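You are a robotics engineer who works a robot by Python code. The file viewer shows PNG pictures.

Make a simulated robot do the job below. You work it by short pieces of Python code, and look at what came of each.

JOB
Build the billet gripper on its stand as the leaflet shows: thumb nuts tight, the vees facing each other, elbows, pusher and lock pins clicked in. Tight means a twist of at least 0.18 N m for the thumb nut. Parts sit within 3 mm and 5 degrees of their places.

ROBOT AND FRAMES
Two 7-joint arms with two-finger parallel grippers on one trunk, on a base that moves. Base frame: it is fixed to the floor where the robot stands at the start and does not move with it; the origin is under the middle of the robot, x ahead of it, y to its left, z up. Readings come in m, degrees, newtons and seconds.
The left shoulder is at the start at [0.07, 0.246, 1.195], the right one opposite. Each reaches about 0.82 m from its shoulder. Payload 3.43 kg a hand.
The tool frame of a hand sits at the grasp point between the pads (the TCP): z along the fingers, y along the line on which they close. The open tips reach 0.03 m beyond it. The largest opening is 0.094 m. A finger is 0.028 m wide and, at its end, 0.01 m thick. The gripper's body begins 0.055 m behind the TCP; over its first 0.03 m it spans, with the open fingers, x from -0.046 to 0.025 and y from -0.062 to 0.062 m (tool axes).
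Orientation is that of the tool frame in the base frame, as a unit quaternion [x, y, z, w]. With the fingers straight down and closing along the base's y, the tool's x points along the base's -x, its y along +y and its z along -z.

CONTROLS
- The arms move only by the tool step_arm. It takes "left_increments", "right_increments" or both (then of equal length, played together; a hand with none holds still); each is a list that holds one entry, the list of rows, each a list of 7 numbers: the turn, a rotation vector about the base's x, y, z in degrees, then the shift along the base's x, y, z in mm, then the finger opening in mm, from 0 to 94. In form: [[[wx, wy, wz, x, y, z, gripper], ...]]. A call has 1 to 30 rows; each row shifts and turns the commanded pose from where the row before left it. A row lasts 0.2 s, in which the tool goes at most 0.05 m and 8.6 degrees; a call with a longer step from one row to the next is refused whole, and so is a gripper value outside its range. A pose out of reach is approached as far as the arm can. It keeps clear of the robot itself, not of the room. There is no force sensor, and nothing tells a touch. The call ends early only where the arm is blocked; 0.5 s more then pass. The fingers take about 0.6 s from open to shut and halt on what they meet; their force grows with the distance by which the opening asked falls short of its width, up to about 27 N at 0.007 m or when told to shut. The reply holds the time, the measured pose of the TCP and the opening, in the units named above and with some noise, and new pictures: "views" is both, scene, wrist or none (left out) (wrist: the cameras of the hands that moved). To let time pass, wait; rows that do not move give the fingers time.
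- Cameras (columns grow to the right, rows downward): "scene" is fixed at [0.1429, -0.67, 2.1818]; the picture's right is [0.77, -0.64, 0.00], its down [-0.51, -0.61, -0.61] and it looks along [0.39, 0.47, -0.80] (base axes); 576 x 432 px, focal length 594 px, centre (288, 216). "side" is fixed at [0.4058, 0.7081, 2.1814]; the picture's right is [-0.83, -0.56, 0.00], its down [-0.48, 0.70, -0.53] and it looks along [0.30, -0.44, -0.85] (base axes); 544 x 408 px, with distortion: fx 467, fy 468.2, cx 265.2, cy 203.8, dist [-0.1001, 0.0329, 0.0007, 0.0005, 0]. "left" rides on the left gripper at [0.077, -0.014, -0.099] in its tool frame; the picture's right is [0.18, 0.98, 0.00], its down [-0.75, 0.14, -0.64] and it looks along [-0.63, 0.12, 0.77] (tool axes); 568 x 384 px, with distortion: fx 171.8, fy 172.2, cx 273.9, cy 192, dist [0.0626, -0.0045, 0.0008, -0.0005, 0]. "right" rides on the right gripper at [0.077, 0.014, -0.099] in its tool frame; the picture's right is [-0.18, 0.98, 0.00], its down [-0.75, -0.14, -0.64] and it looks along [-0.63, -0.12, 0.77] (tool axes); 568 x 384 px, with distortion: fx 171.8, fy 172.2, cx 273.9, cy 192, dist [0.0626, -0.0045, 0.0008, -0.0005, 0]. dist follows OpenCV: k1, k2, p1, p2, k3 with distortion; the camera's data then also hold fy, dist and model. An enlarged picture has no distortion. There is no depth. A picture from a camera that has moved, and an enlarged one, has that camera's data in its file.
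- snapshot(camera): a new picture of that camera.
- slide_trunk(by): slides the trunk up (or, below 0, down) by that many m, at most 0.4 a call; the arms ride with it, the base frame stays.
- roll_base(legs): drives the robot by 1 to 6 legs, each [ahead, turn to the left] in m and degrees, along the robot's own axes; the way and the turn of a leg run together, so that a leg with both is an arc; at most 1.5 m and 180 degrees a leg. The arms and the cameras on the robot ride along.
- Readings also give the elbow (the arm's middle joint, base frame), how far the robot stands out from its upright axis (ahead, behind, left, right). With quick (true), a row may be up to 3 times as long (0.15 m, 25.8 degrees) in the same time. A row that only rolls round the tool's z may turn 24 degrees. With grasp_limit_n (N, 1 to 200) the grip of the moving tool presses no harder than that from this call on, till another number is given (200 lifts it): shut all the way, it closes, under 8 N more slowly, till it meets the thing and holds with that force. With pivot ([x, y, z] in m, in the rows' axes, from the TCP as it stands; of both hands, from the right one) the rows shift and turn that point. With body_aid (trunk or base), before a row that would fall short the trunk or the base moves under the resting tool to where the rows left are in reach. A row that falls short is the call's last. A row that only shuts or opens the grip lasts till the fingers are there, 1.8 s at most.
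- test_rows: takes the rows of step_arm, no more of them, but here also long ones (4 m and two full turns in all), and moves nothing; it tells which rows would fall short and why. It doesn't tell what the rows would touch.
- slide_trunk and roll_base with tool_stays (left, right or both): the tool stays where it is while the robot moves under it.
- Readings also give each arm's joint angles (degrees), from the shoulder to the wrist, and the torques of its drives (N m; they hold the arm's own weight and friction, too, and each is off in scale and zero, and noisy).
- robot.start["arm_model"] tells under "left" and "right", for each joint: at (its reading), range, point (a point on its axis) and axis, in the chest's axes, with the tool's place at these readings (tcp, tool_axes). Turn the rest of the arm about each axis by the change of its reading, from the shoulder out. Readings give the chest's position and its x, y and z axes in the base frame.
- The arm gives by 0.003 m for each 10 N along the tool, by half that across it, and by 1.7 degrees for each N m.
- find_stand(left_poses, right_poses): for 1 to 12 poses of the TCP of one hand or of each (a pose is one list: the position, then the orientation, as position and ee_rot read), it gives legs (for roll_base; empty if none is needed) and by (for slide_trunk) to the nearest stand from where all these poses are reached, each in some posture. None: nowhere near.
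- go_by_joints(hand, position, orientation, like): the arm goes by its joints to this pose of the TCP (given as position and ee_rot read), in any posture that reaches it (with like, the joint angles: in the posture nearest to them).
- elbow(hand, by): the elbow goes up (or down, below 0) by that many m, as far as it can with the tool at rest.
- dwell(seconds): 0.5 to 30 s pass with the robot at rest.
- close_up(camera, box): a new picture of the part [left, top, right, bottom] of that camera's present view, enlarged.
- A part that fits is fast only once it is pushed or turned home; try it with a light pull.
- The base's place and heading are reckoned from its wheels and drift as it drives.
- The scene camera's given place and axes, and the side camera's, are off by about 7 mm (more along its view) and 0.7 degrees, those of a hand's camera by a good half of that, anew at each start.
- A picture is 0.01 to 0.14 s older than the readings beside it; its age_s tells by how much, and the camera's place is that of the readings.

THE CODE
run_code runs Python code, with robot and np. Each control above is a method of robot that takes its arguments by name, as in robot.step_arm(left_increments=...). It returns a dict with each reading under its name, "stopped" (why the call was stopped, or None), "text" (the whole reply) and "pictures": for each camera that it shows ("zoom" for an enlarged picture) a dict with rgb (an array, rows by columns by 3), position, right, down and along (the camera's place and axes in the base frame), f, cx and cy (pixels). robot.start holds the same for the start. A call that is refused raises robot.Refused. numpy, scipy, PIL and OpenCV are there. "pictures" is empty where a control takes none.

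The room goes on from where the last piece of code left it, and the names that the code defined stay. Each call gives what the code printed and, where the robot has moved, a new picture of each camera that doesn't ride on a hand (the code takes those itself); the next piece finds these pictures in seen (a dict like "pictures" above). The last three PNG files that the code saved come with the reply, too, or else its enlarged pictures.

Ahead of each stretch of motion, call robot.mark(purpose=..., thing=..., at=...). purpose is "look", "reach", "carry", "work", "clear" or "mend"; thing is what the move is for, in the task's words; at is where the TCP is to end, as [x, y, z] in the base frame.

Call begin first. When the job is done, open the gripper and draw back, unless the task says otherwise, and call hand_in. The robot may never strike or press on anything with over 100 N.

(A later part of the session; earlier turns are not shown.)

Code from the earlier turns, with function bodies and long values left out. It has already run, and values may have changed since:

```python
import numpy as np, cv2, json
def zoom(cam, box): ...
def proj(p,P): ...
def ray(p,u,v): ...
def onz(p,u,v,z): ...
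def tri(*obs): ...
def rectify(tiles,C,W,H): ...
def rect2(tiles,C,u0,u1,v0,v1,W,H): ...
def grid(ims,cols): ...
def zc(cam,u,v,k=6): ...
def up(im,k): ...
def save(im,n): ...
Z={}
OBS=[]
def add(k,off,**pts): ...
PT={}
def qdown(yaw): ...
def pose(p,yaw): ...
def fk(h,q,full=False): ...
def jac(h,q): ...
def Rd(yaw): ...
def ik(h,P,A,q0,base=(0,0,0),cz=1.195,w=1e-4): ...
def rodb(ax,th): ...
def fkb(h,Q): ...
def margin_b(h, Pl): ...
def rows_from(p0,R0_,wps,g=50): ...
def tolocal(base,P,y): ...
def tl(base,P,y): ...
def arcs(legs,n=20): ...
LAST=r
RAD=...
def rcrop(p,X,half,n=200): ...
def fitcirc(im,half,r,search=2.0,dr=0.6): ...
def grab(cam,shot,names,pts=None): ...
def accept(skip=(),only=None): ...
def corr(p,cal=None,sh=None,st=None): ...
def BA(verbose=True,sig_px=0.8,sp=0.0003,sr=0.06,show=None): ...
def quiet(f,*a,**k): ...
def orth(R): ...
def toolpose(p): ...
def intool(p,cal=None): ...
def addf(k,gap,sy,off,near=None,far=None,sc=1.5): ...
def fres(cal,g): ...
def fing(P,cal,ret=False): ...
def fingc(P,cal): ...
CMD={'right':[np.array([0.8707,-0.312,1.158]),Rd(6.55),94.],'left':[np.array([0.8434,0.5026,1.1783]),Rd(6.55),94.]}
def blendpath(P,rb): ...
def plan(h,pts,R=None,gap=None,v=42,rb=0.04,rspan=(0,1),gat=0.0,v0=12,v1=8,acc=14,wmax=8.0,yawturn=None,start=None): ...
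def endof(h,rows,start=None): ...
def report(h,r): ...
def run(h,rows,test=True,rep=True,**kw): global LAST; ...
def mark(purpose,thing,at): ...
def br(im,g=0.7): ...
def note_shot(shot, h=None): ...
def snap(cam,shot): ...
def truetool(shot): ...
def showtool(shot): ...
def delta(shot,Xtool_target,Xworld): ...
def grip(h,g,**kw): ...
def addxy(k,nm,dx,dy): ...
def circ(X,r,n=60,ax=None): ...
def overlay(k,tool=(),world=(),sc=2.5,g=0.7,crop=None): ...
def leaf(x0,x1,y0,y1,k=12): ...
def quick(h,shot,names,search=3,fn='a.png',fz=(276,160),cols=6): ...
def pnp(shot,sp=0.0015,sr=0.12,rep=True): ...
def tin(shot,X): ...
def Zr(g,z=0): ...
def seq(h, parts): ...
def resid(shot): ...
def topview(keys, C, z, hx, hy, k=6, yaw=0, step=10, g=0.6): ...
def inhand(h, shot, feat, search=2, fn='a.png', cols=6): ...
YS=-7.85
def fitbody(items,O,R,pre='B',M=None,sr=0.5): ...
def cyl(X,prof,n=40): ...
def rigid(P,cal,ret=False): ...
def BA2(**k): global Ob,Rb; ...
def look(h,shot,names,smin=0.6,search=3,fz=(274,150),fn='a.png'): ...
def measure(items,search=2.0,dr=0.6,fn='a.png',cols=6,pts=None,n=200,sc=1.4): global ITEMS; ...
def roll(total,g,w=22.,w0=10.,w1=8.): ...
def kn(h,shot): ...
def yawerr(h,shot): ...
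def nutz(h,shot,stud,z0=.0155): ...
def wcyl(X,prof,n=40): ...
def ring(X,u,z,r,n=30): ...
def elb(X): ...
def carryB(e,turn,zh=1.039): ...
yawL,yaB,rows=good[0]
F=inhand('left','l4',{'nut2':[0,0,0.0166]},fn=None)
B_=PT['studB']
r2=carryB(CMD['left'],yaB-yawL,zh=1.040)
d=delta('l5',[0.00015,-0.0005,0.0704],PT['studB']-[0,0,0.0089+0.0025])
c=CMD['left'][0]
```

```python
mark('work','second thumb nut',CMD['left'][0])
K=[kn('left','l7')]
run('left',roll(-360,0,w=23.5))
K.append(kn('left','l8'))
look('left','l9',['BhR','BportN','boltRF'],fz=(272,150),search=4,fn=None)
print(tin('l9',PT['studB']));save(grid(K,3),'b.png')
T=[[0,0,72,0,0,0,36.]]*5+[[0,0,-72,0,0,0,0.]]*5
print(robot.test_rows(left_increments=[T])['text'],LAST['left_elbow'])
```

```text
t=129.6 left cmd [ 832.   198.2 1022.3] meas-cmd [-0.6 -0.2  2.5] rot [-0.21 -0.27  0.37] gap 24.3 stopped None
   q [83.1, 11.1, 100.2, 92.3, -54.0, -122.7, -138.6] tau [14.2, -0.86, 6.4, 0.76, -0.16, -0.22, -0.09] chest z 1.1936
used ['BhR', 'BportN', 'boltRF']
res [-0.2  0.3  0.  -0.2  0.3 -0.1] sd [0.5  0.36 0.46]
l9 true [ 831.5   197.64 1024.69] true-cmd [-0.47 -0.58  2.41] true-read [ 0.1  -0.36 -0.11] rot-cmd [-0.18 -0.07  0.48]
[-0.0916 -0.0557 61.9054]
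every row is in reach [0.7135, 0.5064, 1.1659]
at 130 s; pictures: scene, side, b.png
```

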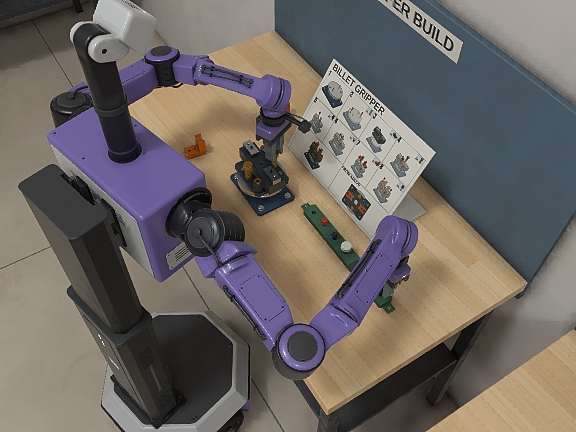

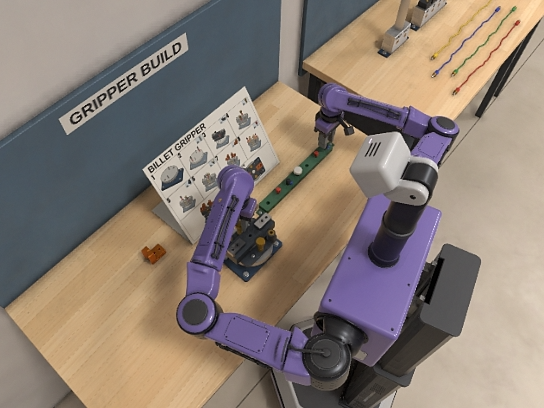

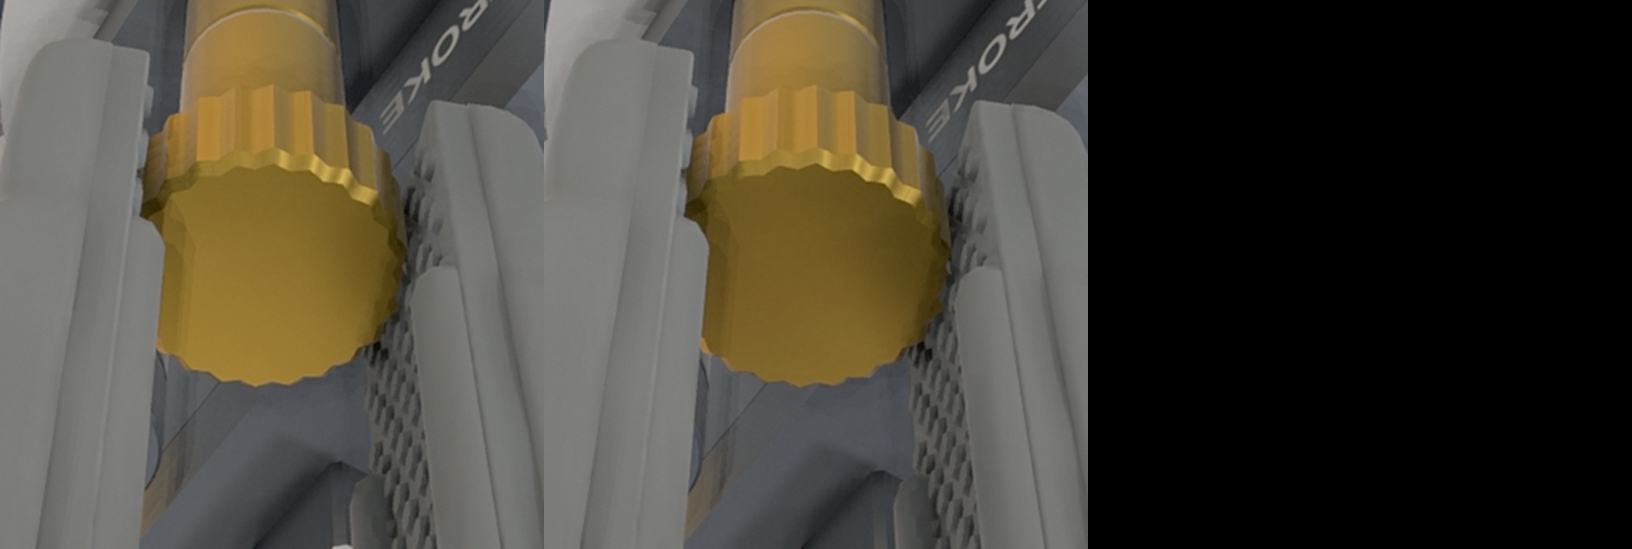

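```python
def stroke(h,back,fw):
    T=[[0,0,back/5,0,0,0,36.]]*5+[[0,0,-fw/5,0,0,0,0.]]*5
    t=robot.test_rows(**{h+'_increments':[T]})['text']
    if 'every row' not in t:raise RuntimeError(t)
    run(h,[Zr(36)]+roll(back,36,w=23.5,w0=14,w1=12),test=False,rep=False)
    run(h,[Zr(0)],test=False,rep=False);print('back',LAST[h+'_joint angles'],LAST[h+'_finger_gap'],LAST[h+'_joint torques'][6])
mark('work','second thumb nut',CMD['left'][0])
K=[]
for i,(back,fw) in enumerate(((360,380),(380,380))):
    stroke('left',back,fw);K.append(kn('left',f'l10_{i}'))
    run('left',roll(-fw,0,w=23.5),test=False);K.append(kn('left',f'l11_{i}'))
    if LAST['left_joint torques'][6]<-0.25:break
look('left','l12',['BhR','BportN','boltRF','nutA','Bc'],fz=(272,150),search=4,fn=None)
print(nutz('left','l12','studB'));save(grid(K,2),'b.png')
```

```text
back [142.6, -14.4, 38.1, 92.3, -0.2, -59.7, 163.7] 0.0239 -0.05
t=138.9 left cmd [ 832.   198.2 1022.3] meas-cmd [-1.  -1.7 -2.1] rot [-0.01 -0.32  0.06] gap 23.9 stopped None
   q [78.8, 10.3, 103.6, 92.6, -55.7, -127.3, -156.3] tau [17.4, -3.17, 9.88, 1.65, 0.14, 0.16, -0.09] chest z 1.1965
back [142.0, -13.9, 38.7, 92.2, -1.6, -59.8, 164.7] 0.0244 -0.06
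t=148.4 left cmd [ 832.   198.2 1022.3] meas-cmd [ 0.2 -1.2 -2.2] rot [-0.01 -0.16  0.06] gap 24.8 stopped None
   q [78.9, 10.1, 103.6, 92.4, -55.5, -127.4, -156.5] tau [18.09, -1.26, 9.77, 1.17, -0.19, -0.29, -0.02] chest z 1.1951
used ['BhR', 'BportN', 'boltRF']
res [-0.7 -0.4  0.6 -0.3  0.2  0.6] sd [0.44 0.35 0.49]
l12 true [ 831.55  196.69 1019.98] true-cmd [-0.41 -1.52 -2.31] true-read [-0.65 -0.31 -0.12] rot-cmd [ 0.01 -0.14 -0.04]
(np.float64(1005.4750862695787), array([0.1697, 0.0151]))
at 148 s; pictures: scene, side, b.png
```

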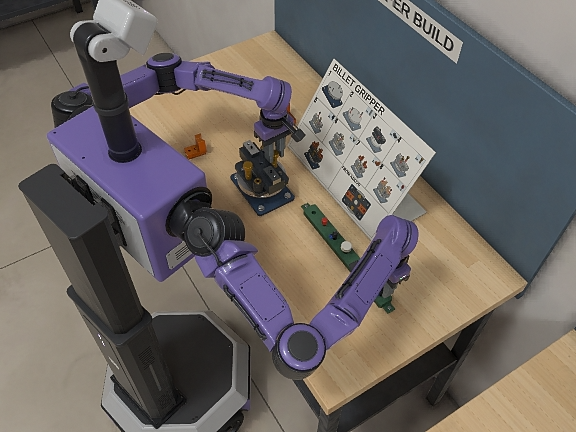

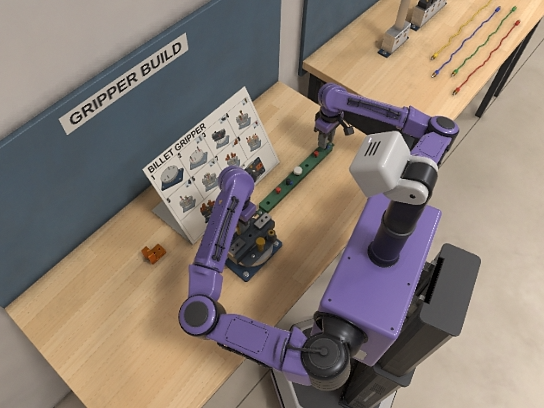

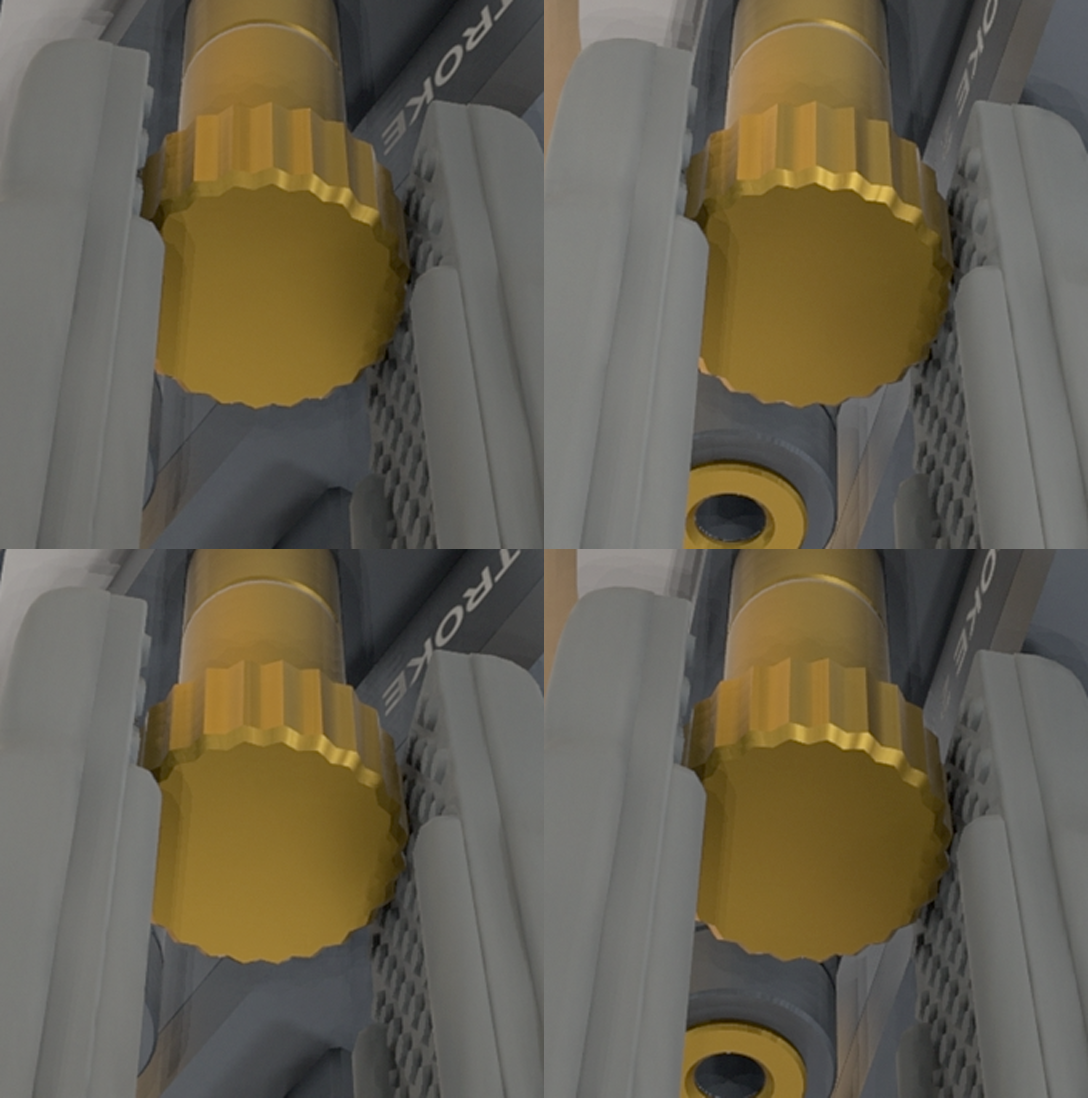

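```python
mark('work','second thumb nut',CMD['left'][0])
stroke('left',380,380);K=[kn('left','l13')];done=0
for a_ in (300,40,40):
    r=run('left',roll(-a_,0,w=23.5),test=False,rep=False);done+=a_
    K.append(kn('left',f'l14_{done}'))
    tq=r['left_joint torques'][6];print(done,r['left_joint torques'],r['left_joint angles'][6],round(yawerr('left',f'l14_{done}'),2),r['left_finger_gap'])
    if tq<-0.34:break
save(grid(K,2),'b.png')
```

```text
back [142.2, -14.1, 38.6, 92.3, -1.6, -59.9, 164.6] 0.0246 0.02
300 [18.89, -0.29, 10.47, -0.11, -0.35, -0.26, -0.07] -84.6 -0.16 0.0246
340 [18.2, -2.08, 10.51, 1.04, 0.03, 0.15, -0.26] -120.3 0.45 0.0246
380 [16.64, -3.06, 8.5, 2.58, 0.31, 0.11, -0.35] -155.6 0.35 0.024
at 160 s; pictures: scene, side, b.png
```

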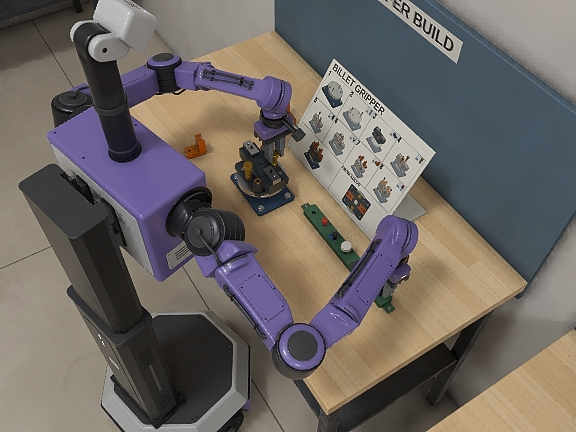

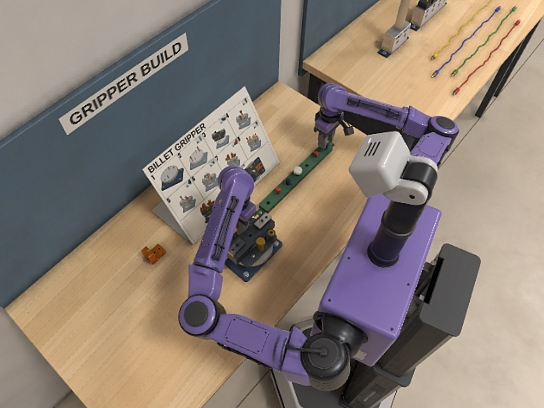

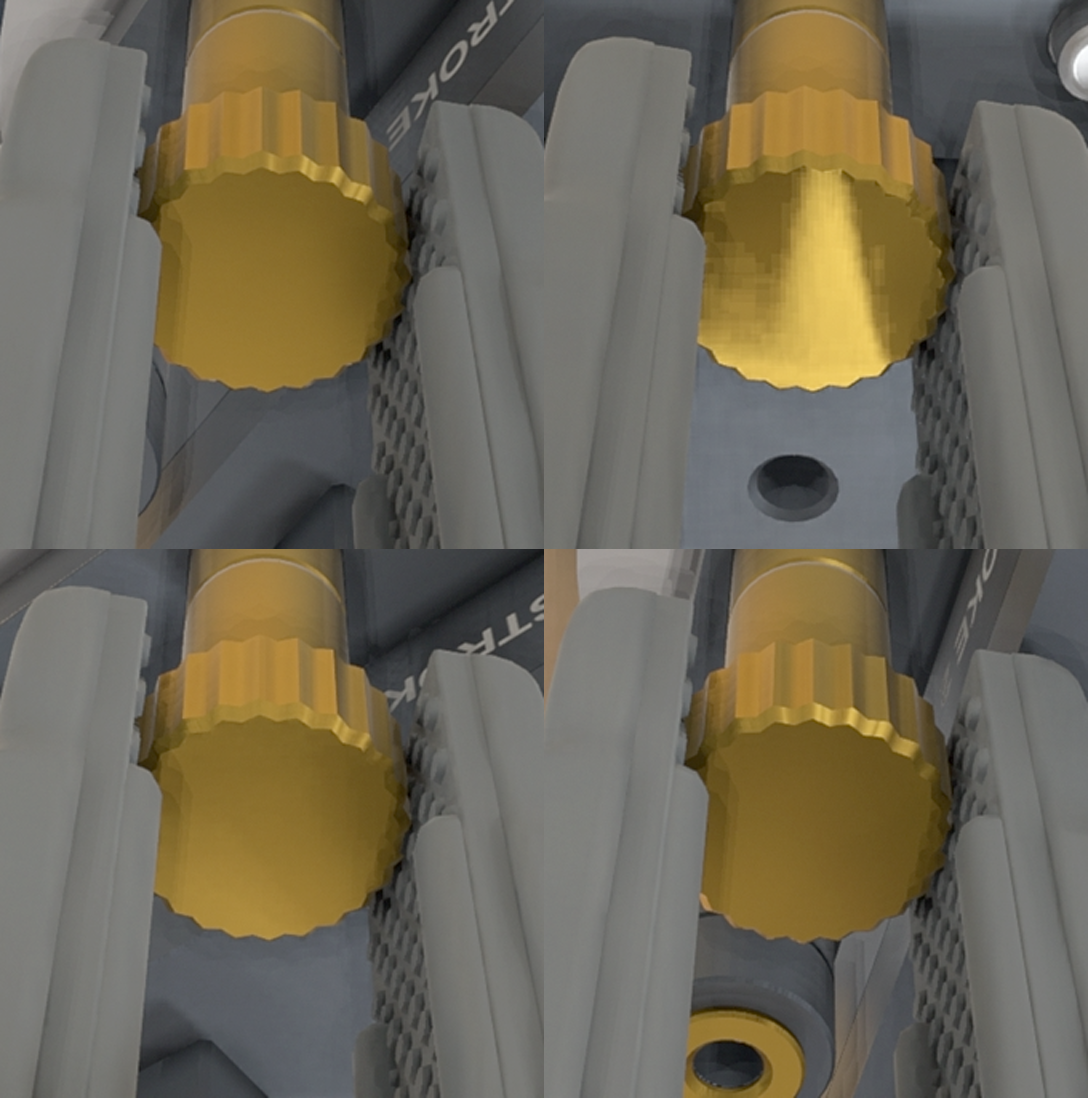

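```python
OBS[:]=[o for o in OBS if Z[o[0]]['shot'] not in('l6','l9','l12')]
for n in PT:
    if n[0]=='j':print(n,np.round(PT[n]*1e3,1))
v_=PT['j1i']-PT['j1o'];w_=(PT['j1b']+PT['j1c']-PT['j1a']-PT['j1d']);w2=(PT['j1a']+PT['j1b']-PT['j1c']-PT['j1d'])
h1=np.degrees(np.arctan2(w2[1],w2[0]))-90;print(np.degrees(np.arctan2(v_[1],v_[0])),np.degrees(np.arctan2(w_[1],w_[0])),h1)
J1=(PT['j1a']+PT['j1b']+PT['j1c']+PT['j1d'])/4
c=CMD['left'][0];tgt=J1+[0,0,0.046]
mark('clear','second thumb nut',c+[0,0,.04])
run('left',[Zr(38),Zr(38,8),Zr(38,16),Zr(38,16)],test=False,rep=False)
c=CMD['left'][0]
rows=plan('left',[[c[0]-.01,c[1]+.04,1.075],[tgt[0]+.003,tgt[1]-.005,1.04],tgt],None,52,yawturn=h1+275,v=26,v0=8,v1=4,acc=7,rb=[0.03,0.05],rspan=(0,0.97),wmax=21)
print(len(rows),np.abs(rows).max(0))
mark('reach','jaw',J1+[0,0,.008])
run('left',rows,quick=True)
quick('left','l15',['j1o','j1i','nut1','boltLN','boltLF','BhL','BportF'],fz=(272,150),cols=6)
save(up(br(Z['l15_f']['rgb']),2.5),'b.png')
```

```text
j1a [736.2 451.9 935.6]
j1b [755.3 446.7 934.4]
j1c [746.8 414.4 934.5]
j1d [728.  420.3 934.4]
j1i [723.5 438.  897.4]
j1o [706.1 442.8 897.3]
j2a [1013.5  406.3  935.5]
j2b [1046.9  402.6  934.7]
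j2c [1043.8  383.2  934.5]
j2o [1023.5  359.4  897.3]
j2i [1032.   378.5  893.4]
-15.331936868572605 -16.433437441426783 -14.680891194984824
16 [ 0.      0.     20.7051  8.4981 21.54   18.9962 52.    ]
t=165.5 left cmd [741.6 433.3 980.7] meas-cmd [-0.2  0.2 -0.5] rot [-0.13 -0.1  -0.02] gap 52.3 stopped None
   q [124.9, 56.6, 49.9, 131.1, -57.9, -83.6, 69.3] tau [11.44, -3.28, 6.7, -1.34, -0.1, 0.02, -0.1] chest z 1.1898
0 l15_j1o j1o -0.24 -0.5 r 4.0 s 0.51
1 l15_j1i j1i -0.05 -0.49 r 4.0 s 0.5
2 l15_nut1 nut1 -1.84 2.57 r 12.0 s 0.08
3 l15_boltLN boltLN -0.21 -1.14 r 6.7 s 0.8
4 l15_boltLF boltLF -0.12 -1.5 r 6.7 s 0.57
5 l15_BhL BhL 0.74 -2.4 r 3.2 s 0.52
6 l15_BportF BportF 1.9 1.29 r 4.1 s 0.14
at 165 s; pictures: scene, side, a.png, b.png
```

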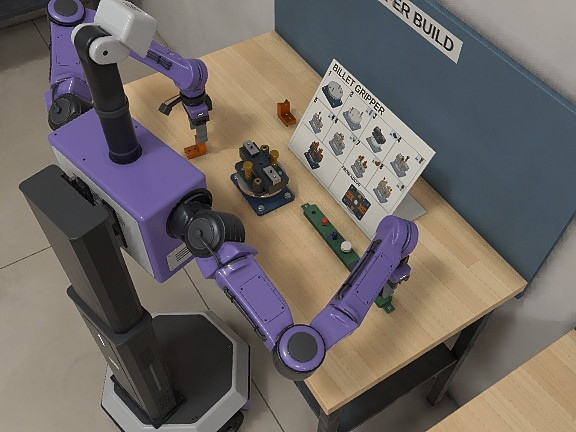

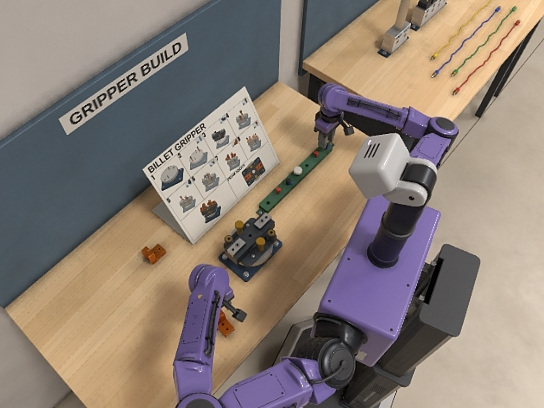

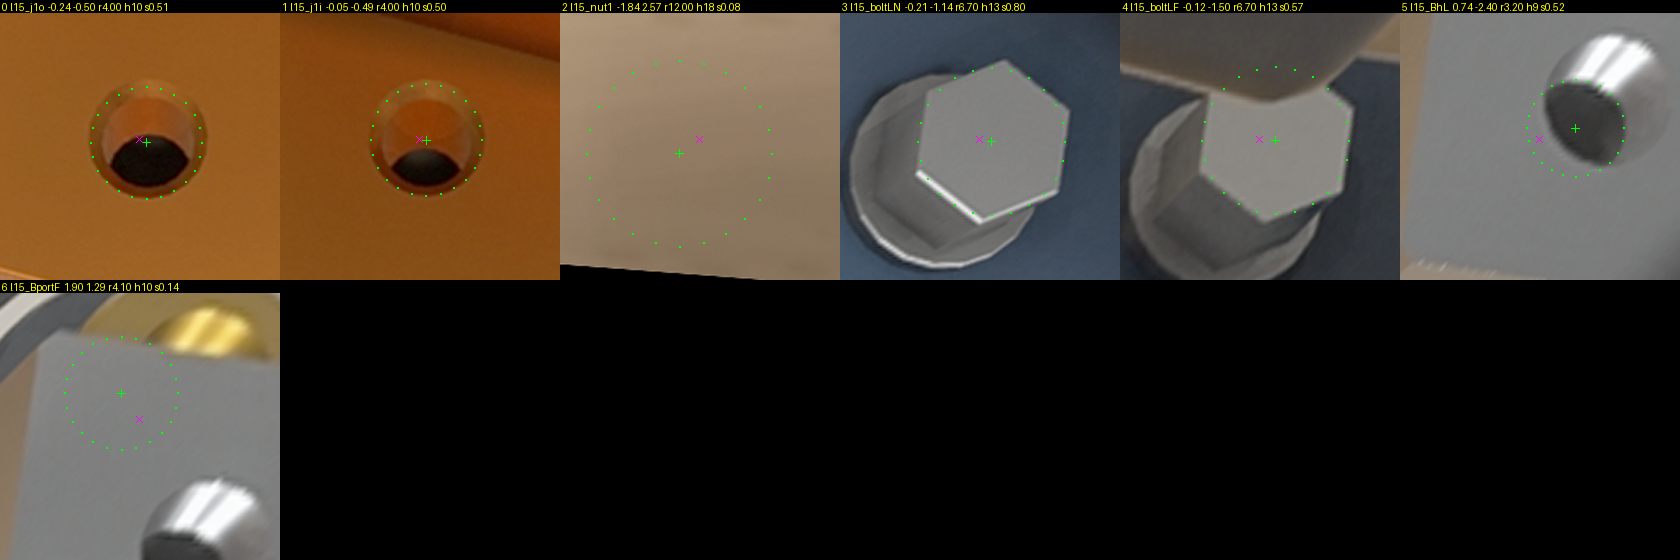

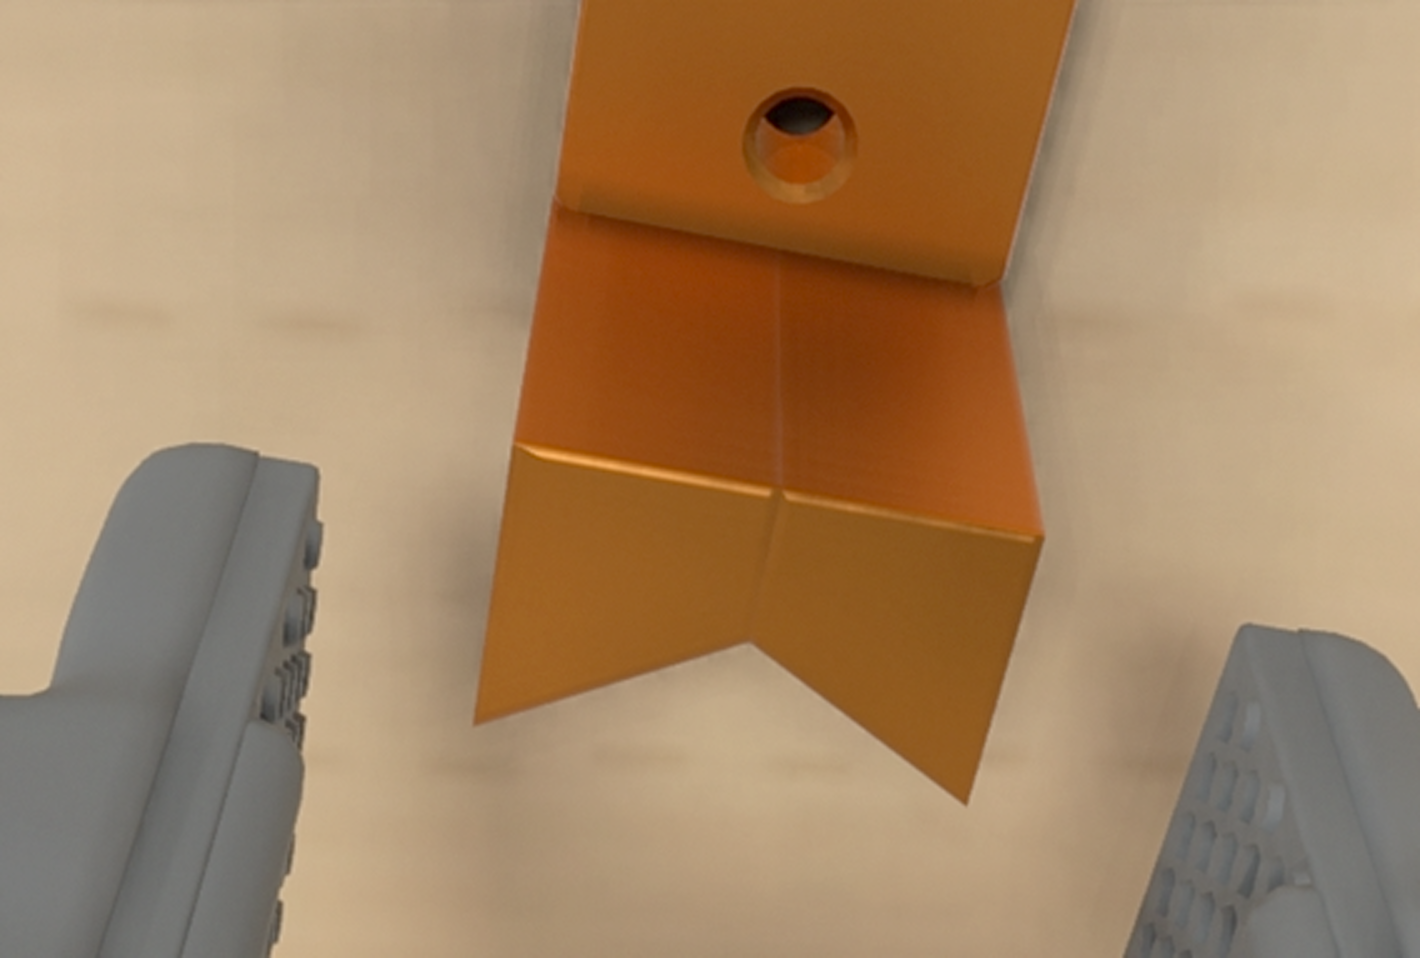

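```python
accept(only=(3,));RAD.update(j1o=4.15,j1i=4.15,j2o=4.15,j2i=4.15)
report('right',LAST)
look('right','r35',['elb2','red2','push','scr2'],fz=(276,165),fn=None);print(tin('r35',PT['elb2']))
d=delta('r35',[0,0,0.0135],PT['elb2']);print(d)
assert np.abs(d[:2]).max()<0.004 and -0.03<d[2]<-0.015
c=CMD['right'][0]
mark('reach','elbow',c+d)
run('right',plan('right',[c+[d[0],d[1],-0.010],c+d],v=10,v0=5,v1=3,acc=4,rb=0.004))
look('right','r36',['elb2','red2','push','scr2'],fz=(276,172));Xe=tin('r36',PT['elb2'])*1e-3;print(Xe*1e3)
save(up(br(Z['r36_f']['rgb']),2),'b.png')
```

```text
t=165.5 right cmd [ 797.3 -262.4  956.1] meas-cmd [ 0.6 -0.8 -1.7] rot [0.   0.   0.28] gap 30.2 stopped None
   q [131.5, 110.3, 49.5, 115.1, -63.6, -116.6, 62.4] tau [6.72, -8.82, 8.99, 0.12, 0.08, -0.07, 0.07] chest z 1.1898
used ['elb2', 'red2', 'push', 'scr2']
res [-0.1  0.4  0.2  0.1 -0.1 -0.   0.  -0.4] sd [0.33 0.34 0.3 ]
r35 true [ 797.47 -262.28  955.64] true-cmd [ 0.19  0.09 -0.49] true-read [-0.43  0.92  1.24] rot-cmd [-0.13 -0.06  0.3 ]
[-0.1547  0.1121 37.7976]
[ 0.0002  0.     -0.0243]
t=166.9 right cmd [ 797.5 -262.3  931.8] meas-cmd [ 2.2 -0.4 -2.2] rot [0.   0.   0.28] gap 30.2 stopped None
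   q [131.5, 110.3, 45.6, 114.1, -68.0, -111.2, 59.3] tau [7.11, -9.24, 8.77, 0.03, -0.03, -0.03, 0.02] chest z 1.1898
used ['elb2', 'red2', 'push', 'scr2']
res [-0.   0.5  0.4  0.3 -0.4 -0.5 -0.2 -0.5] sd [0.29 0.3  0.27]
r36 true [ 798.41 -262.58  930.97] true-cmd [ 0.93 -0.25 -0.86] true-read [-1.29  0.12  1.37] rot-cmd [-0.13 -0.    0.31]
[ 0.7702  0.2369 13.1304]
at 167 s; pictures: scene, side, a.png, b.png
```

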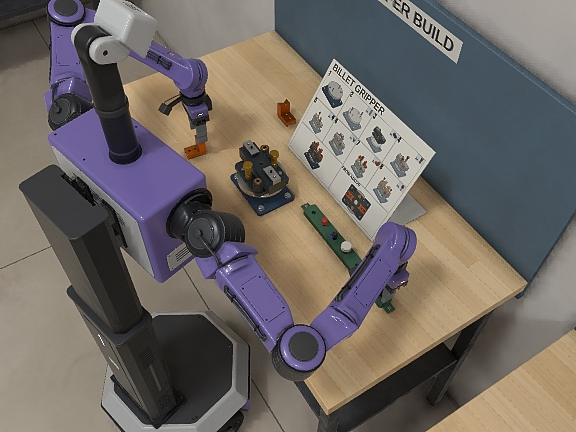

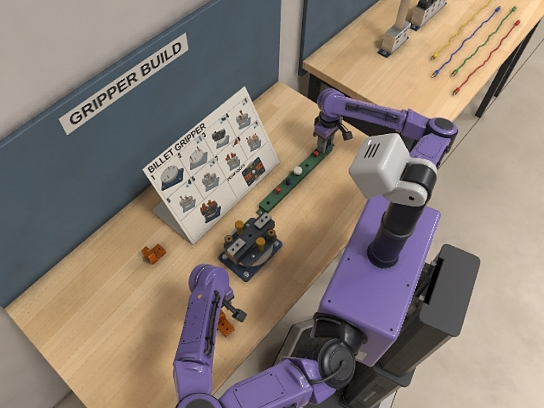

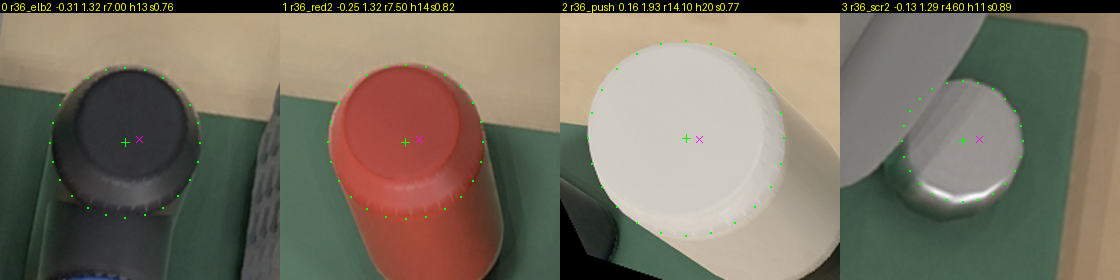

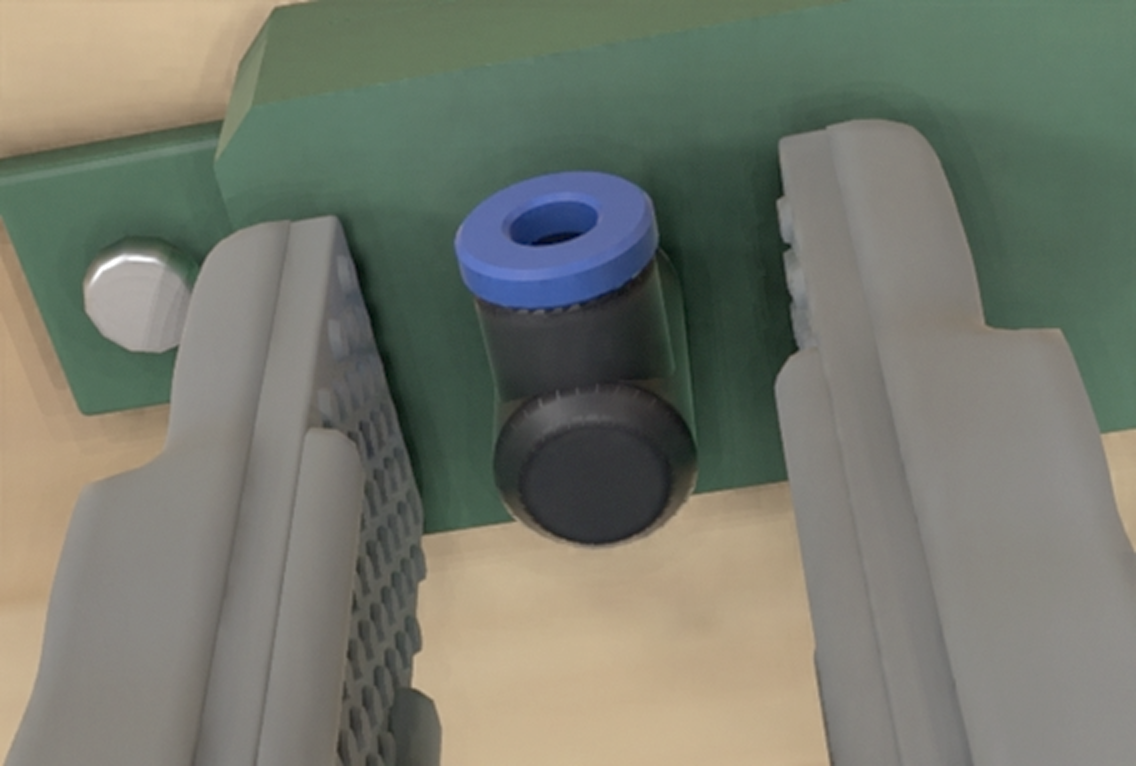

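```python
grip('right',0)
z=zc('right',276,172);z['cam']='right';z['shot']='r36';Z['r36_g']=z
assert 0.011<LAST['right_finger_gap']<0.015
def carry(h,tgt,R=None,zlift=1.0,ztop=1.072,via=None,**k):
    c=CMD[h][0];pts=[[c[0],c[1],zlift]]+(via or [])+[[tgt[0],tgt[1],ztop],tgt]
    rb=[min(0.045,zlift-c[2]-0.026)]+[0.08]*len(via or [])+[min(0.03,ztop-tgt[2]-0.004)]
    return plan(h,pts,R,v=42,v0=6,v1=4,acc=10,rb=rb,rspan=(0.07,0.9),**k)
PF=PT['BportF'];tgt=np.array([PF[0]-.0012,PF[1]-.0005,1.039])+Rd(YS)@[-Xe[0],0,0]
rows=carry('right',tgt,Rd(-8.0),zlift=1.02,via=[[0.815,0.06,1.075]],ztop=1.075)
mark('carry','elbow',tgt-[0,0,.018])
run('right',rows)
look('right','r37',['Bc','BhL','BhR','BportN','nutA','boltLN','boltLF','boltRN','scr1'],fz=(276,165),search=4)
print(tin('r37',PF))
EP=[(7,0),(7,22.5),(4,34.5)]
save(grid([overlay('r36_g',tool=cyl([Xe[0],0,Xe[2]],EP),sc=2,crop=(250,0,950,766)),overlay('r37_f',tool=cyl([Xe[0],0,Xe[2]],EP),world=[circ(PF,.0041),circ(PF+[0,0,.001],.009)],sc=2,crop=(250,0,950,766))],2),'b.png')
```

```text
t=167.4 right cmd [ 797.5 -262.3  931.8] meas-cmd [ 2.4 -0.4 -2.5] rot [0.   0.   0.28] gap 12.7 stopped None
   q [131.5, 110.3, 45.5, 114.0, -68.1, -111.2, 59.3] tau [6.79, -9.35, 9.15, 0.31, 0.06, -0.09, 0.07] chest z 1.1898
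t=171.6 right cmd [ 835.4  244.3 1039. ] meas-cmd [ 1.1  0.6 -0.9] rot [-0.11  0.01  0.43] gap 12.7 stopped None
   q [116.0, 17.1, 68.4, 97.8, -40.2, -88.9, 113.1] tau [17.02, 2.5, 8.36, -4.48, 0.0, 0.02, 0.04] chest z 1.1922
used ['BhL', 'BhR', 'BportN', 'scr1']
res [ 0.2  0.1  0.4 -0.3 -0.8  0.4  0.1 -0.2] sd [0.28 0.29 0.34]
r37 true [ 835.5   244.84 1039.07] true-cmd [0.14 0.51 0.07] true-read [-1.   -0.06  0.97] rot-cmd [-0.16  0.09  0.48]
[-0.3525  0.3049 55.062 ]
at 172 s; pictures: scene, side, a.png, b.png
```

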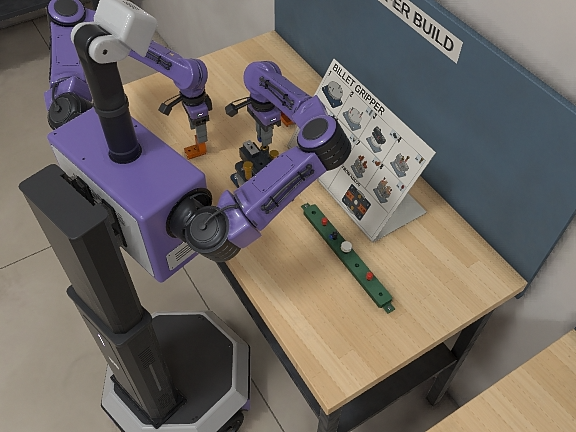

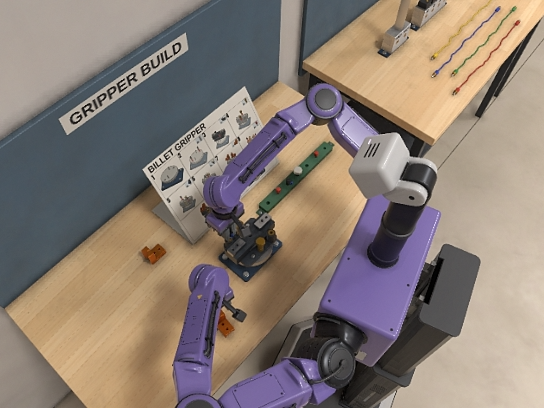

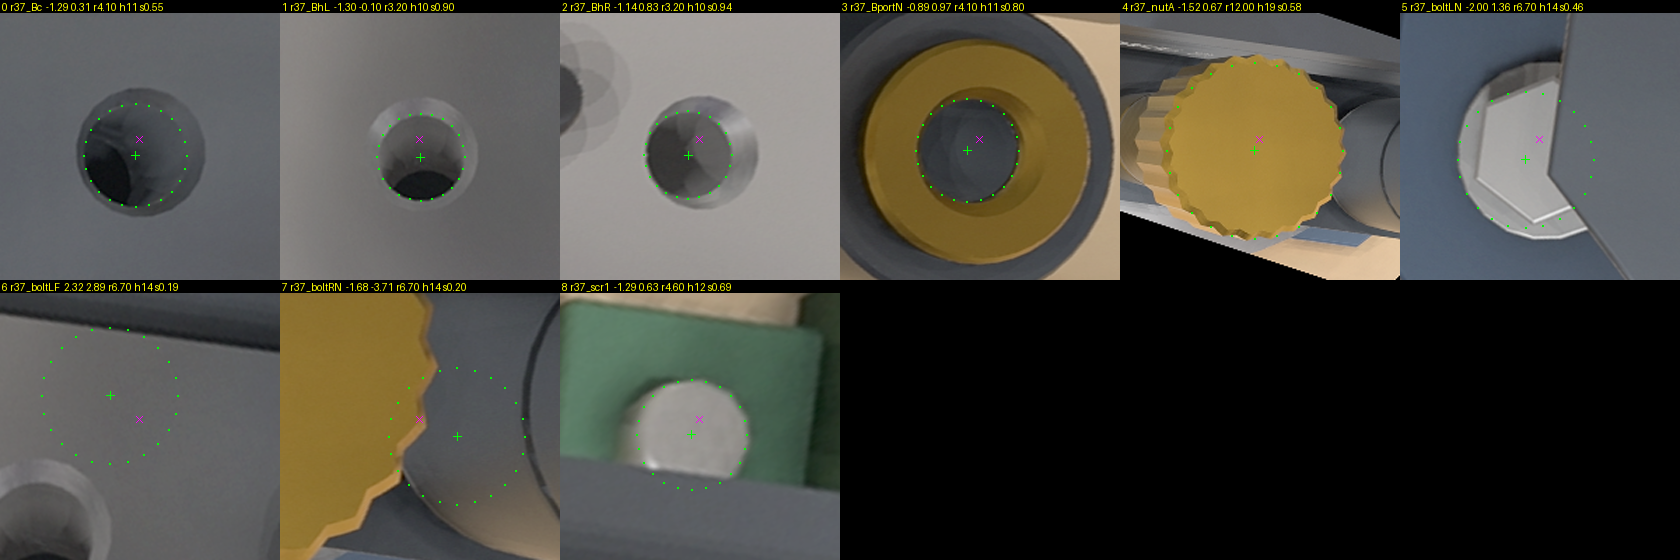

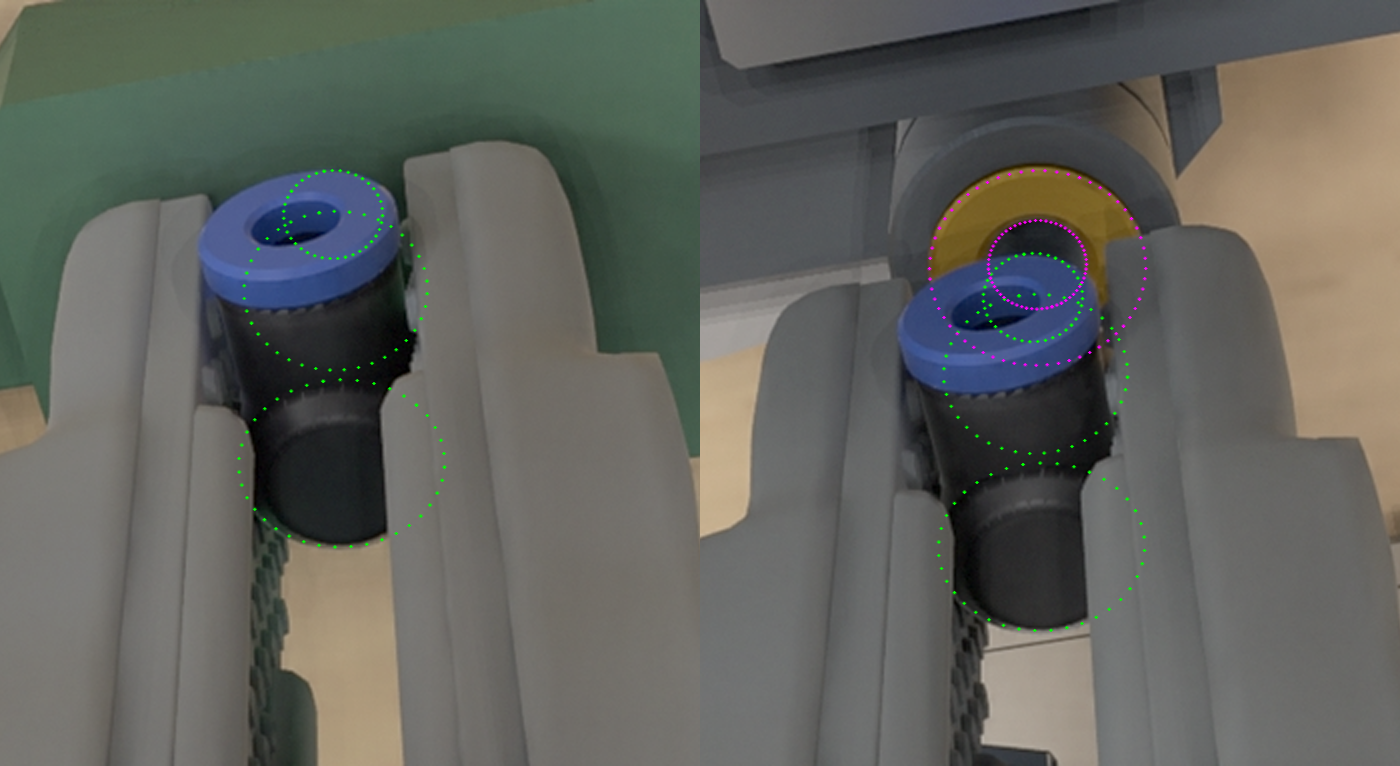

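```python
d=delta('r37',[0.0007,0,Xe[2]+0.0225],PF+[0,0,0.0011-0.003]);print(d)
c=CMD['right'][0]
mark('carry','elbow',c+d)
run('right',plan('right',[c+[d[0],d[1],-0.003],c+d],Rd(-8.4),v=4.5,v0=3,v1=2,acc=1.2,rb=0.001,rspan=(0,.2)))
look('right','r38',['Bc','BhL','BhR','BportN','nutA'],fz=(276,165),search=4,smin=0.5,fn=None)
print(tin('r38',PF))
save(grid([overlay('r37_f',tool=cyl([Xe[0],0,Xe[2]],EP[:1]),sc=2,crop=(250,0,950,766)),overlay('r38_f',tool=cyl([Xe[0],0,Xe[2]],EP[:1]),sc=2,crop=(250,0,950,766))],2),'b.png')
```

```text
[ 0.0011  0.0001 -0.0213]
t=173.4 right cmd [ 836.4  244.4 1017.7] meas-cmd [1.2 0.6 1.7] rot [0.01 0.11 0.38] gap 12.7 stopped None
   q [113.7, 16.9, 67.6, 97.8, -43.2, -87.0, 113.1] tau [15.9, 2.72, 6.48, -4.82, -0.39, -0.3, 0.0] chest z 1.1913
used ['Bc', 'BhL', 'BhR', 'BportN', 'nutA']
res [ 0.8  0.4 -0.3  0.3  0.4 -0.4 -0.7  0.4 -0.1 -0.7] sd [0.29 0.27 0.29]
r38 true [ 836.69  244.84 1019.74] true-cmd [0.27 0.4  2.07] true-read [-0.91 -0.16  0.34] rot-cmd [0.06 0.1  0.44]
[ 0.8243 -0.0533 35.7309]
at 173 s; pictures: scene, side, b.png
```

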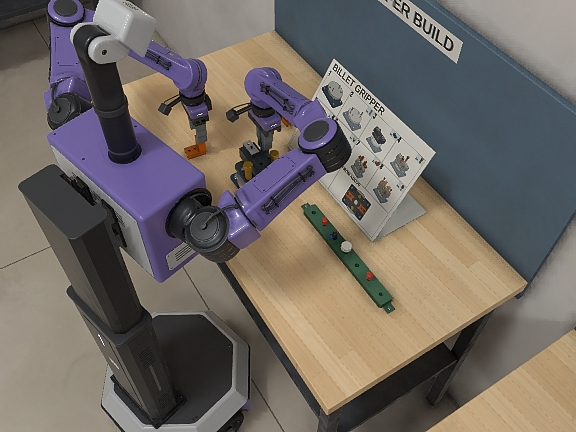

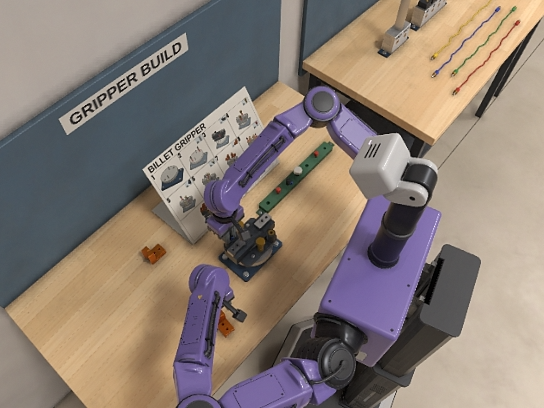

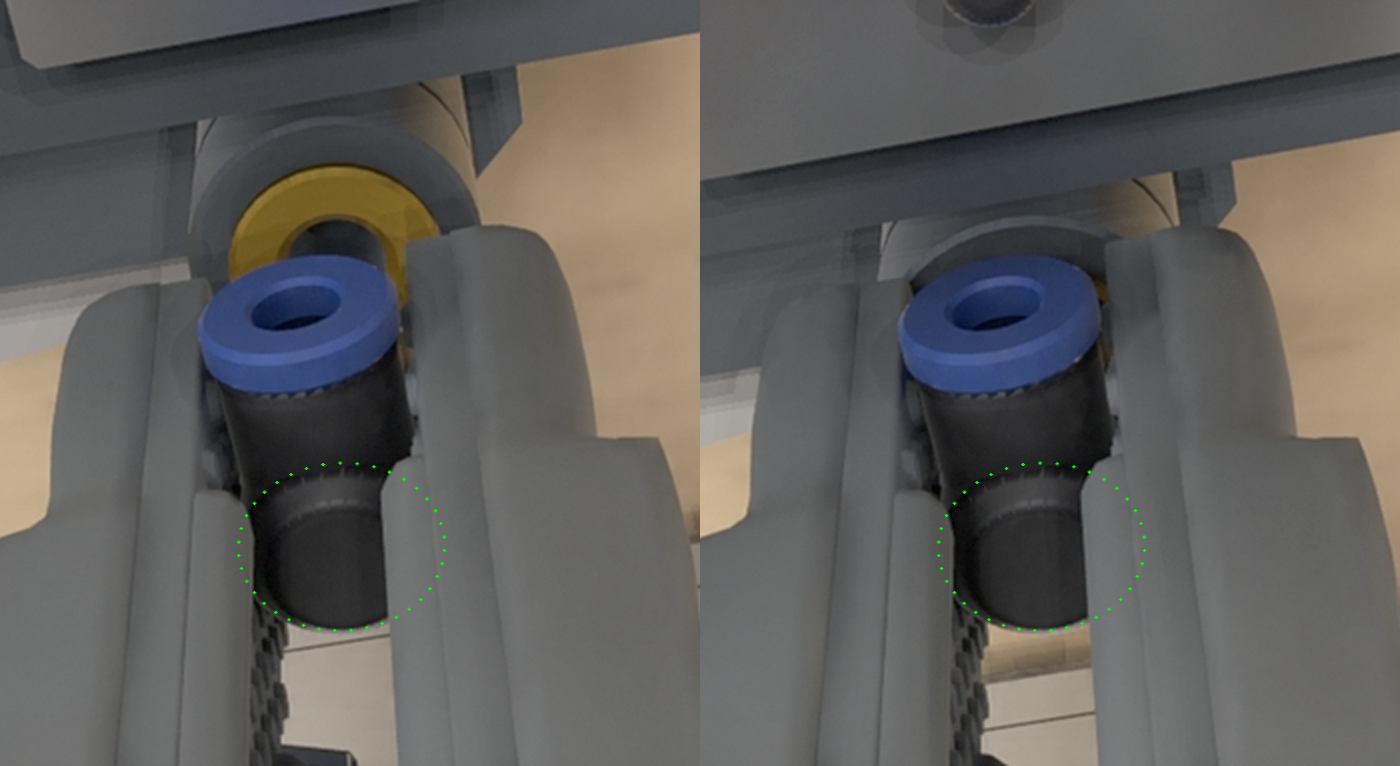

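```python
NM=['Bc','BhL','BhR','BportN','nutA']
c=CMD['right'][0];mark('work','elbow',c+[0,0,-.003])
run('right',[Zr(0,-1.5),Zr(0,-1.5)],test=False)
look('right','r39',NM,fz=(276,165),search=4,smin=0.5,fn=None);print(tin('r39',PF))
run('right',[Zr(0,3.5),Zr(0,3.3)],test=False)
look('right','r40',NM,fz=(276,165),search=4,smin=0.5,fn=None);print(tin('r40',PF))
save(grid([overlay(k,tool=cyl([Xe[0],0,Xe[2]],EP[:1]),sc=1.6,crop=(200,0,760,612)) for k in('r38_f','r39_f','r40_f')],3),'b.png')
```

```text
t=174.0 right cmd [ 836.4  244.4 1014.7] meas-cmd [1.2 0.5 4.7] rot [0.   0.   0.38] gap 12.7 stopped None
   q [113.7, 16.9, 67.6, 97.8, -43.2, -86.8, 113.1] tau [13.34, 1.06, 4.44, -3.87, -0.35, -0.19, 0.06] chest z 1.1914
used ['Bc', 'BhL', 'BhR', 'BportN', 'nutA']
res [ 0.3  0.  -0.1  0.2  0.4 -0.3 -0.7  0.3  0.2 -0.3] sd [0.28 0.27 0.29]
r39 true [ 836.64  244.81 1019.7 ] true-cmd [0.22 0.37 5.04] true-read [-0.96 -0.09  0.3 ] rot-cmd [0.1  0.02 0.43]
[ 0.8243 -0.0459 35.694 ]
t=174.6 right cmd [ 836.4  244.4 1021.5] meas-cmd [ 1.3  0.6 -2.1] rot [-0.11  0.12  0.38] gap 12.7 stopped None
   q [114.0, 16.9, 67.4, 97.9, -42.9, -86.8, 113.0] tau [19.02, 3.61, 8.06, -5.11, -0.37, -0.34, 0.06] chest z 1.1925
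used ['Bc', 'BhL', 'BhR', 'BportN', 'nutA']
res [ 0.2  0.2 -0.1  0.3  0.5 -0.4 -0.7  0.4  0.1 -0.6] sd [0.29 0.27 0.29]
r40 true [ 836.73  244.86 1019.73] true-cmd [ 0.31  0.42 -1.74] true-read [-0.97 -0.14  0.33] rot-cmd [0.03 0.19 0.46]
[ 0.8069 -0.0526 35.7232]
at 175 s; pictures: scene, side, b.png
```

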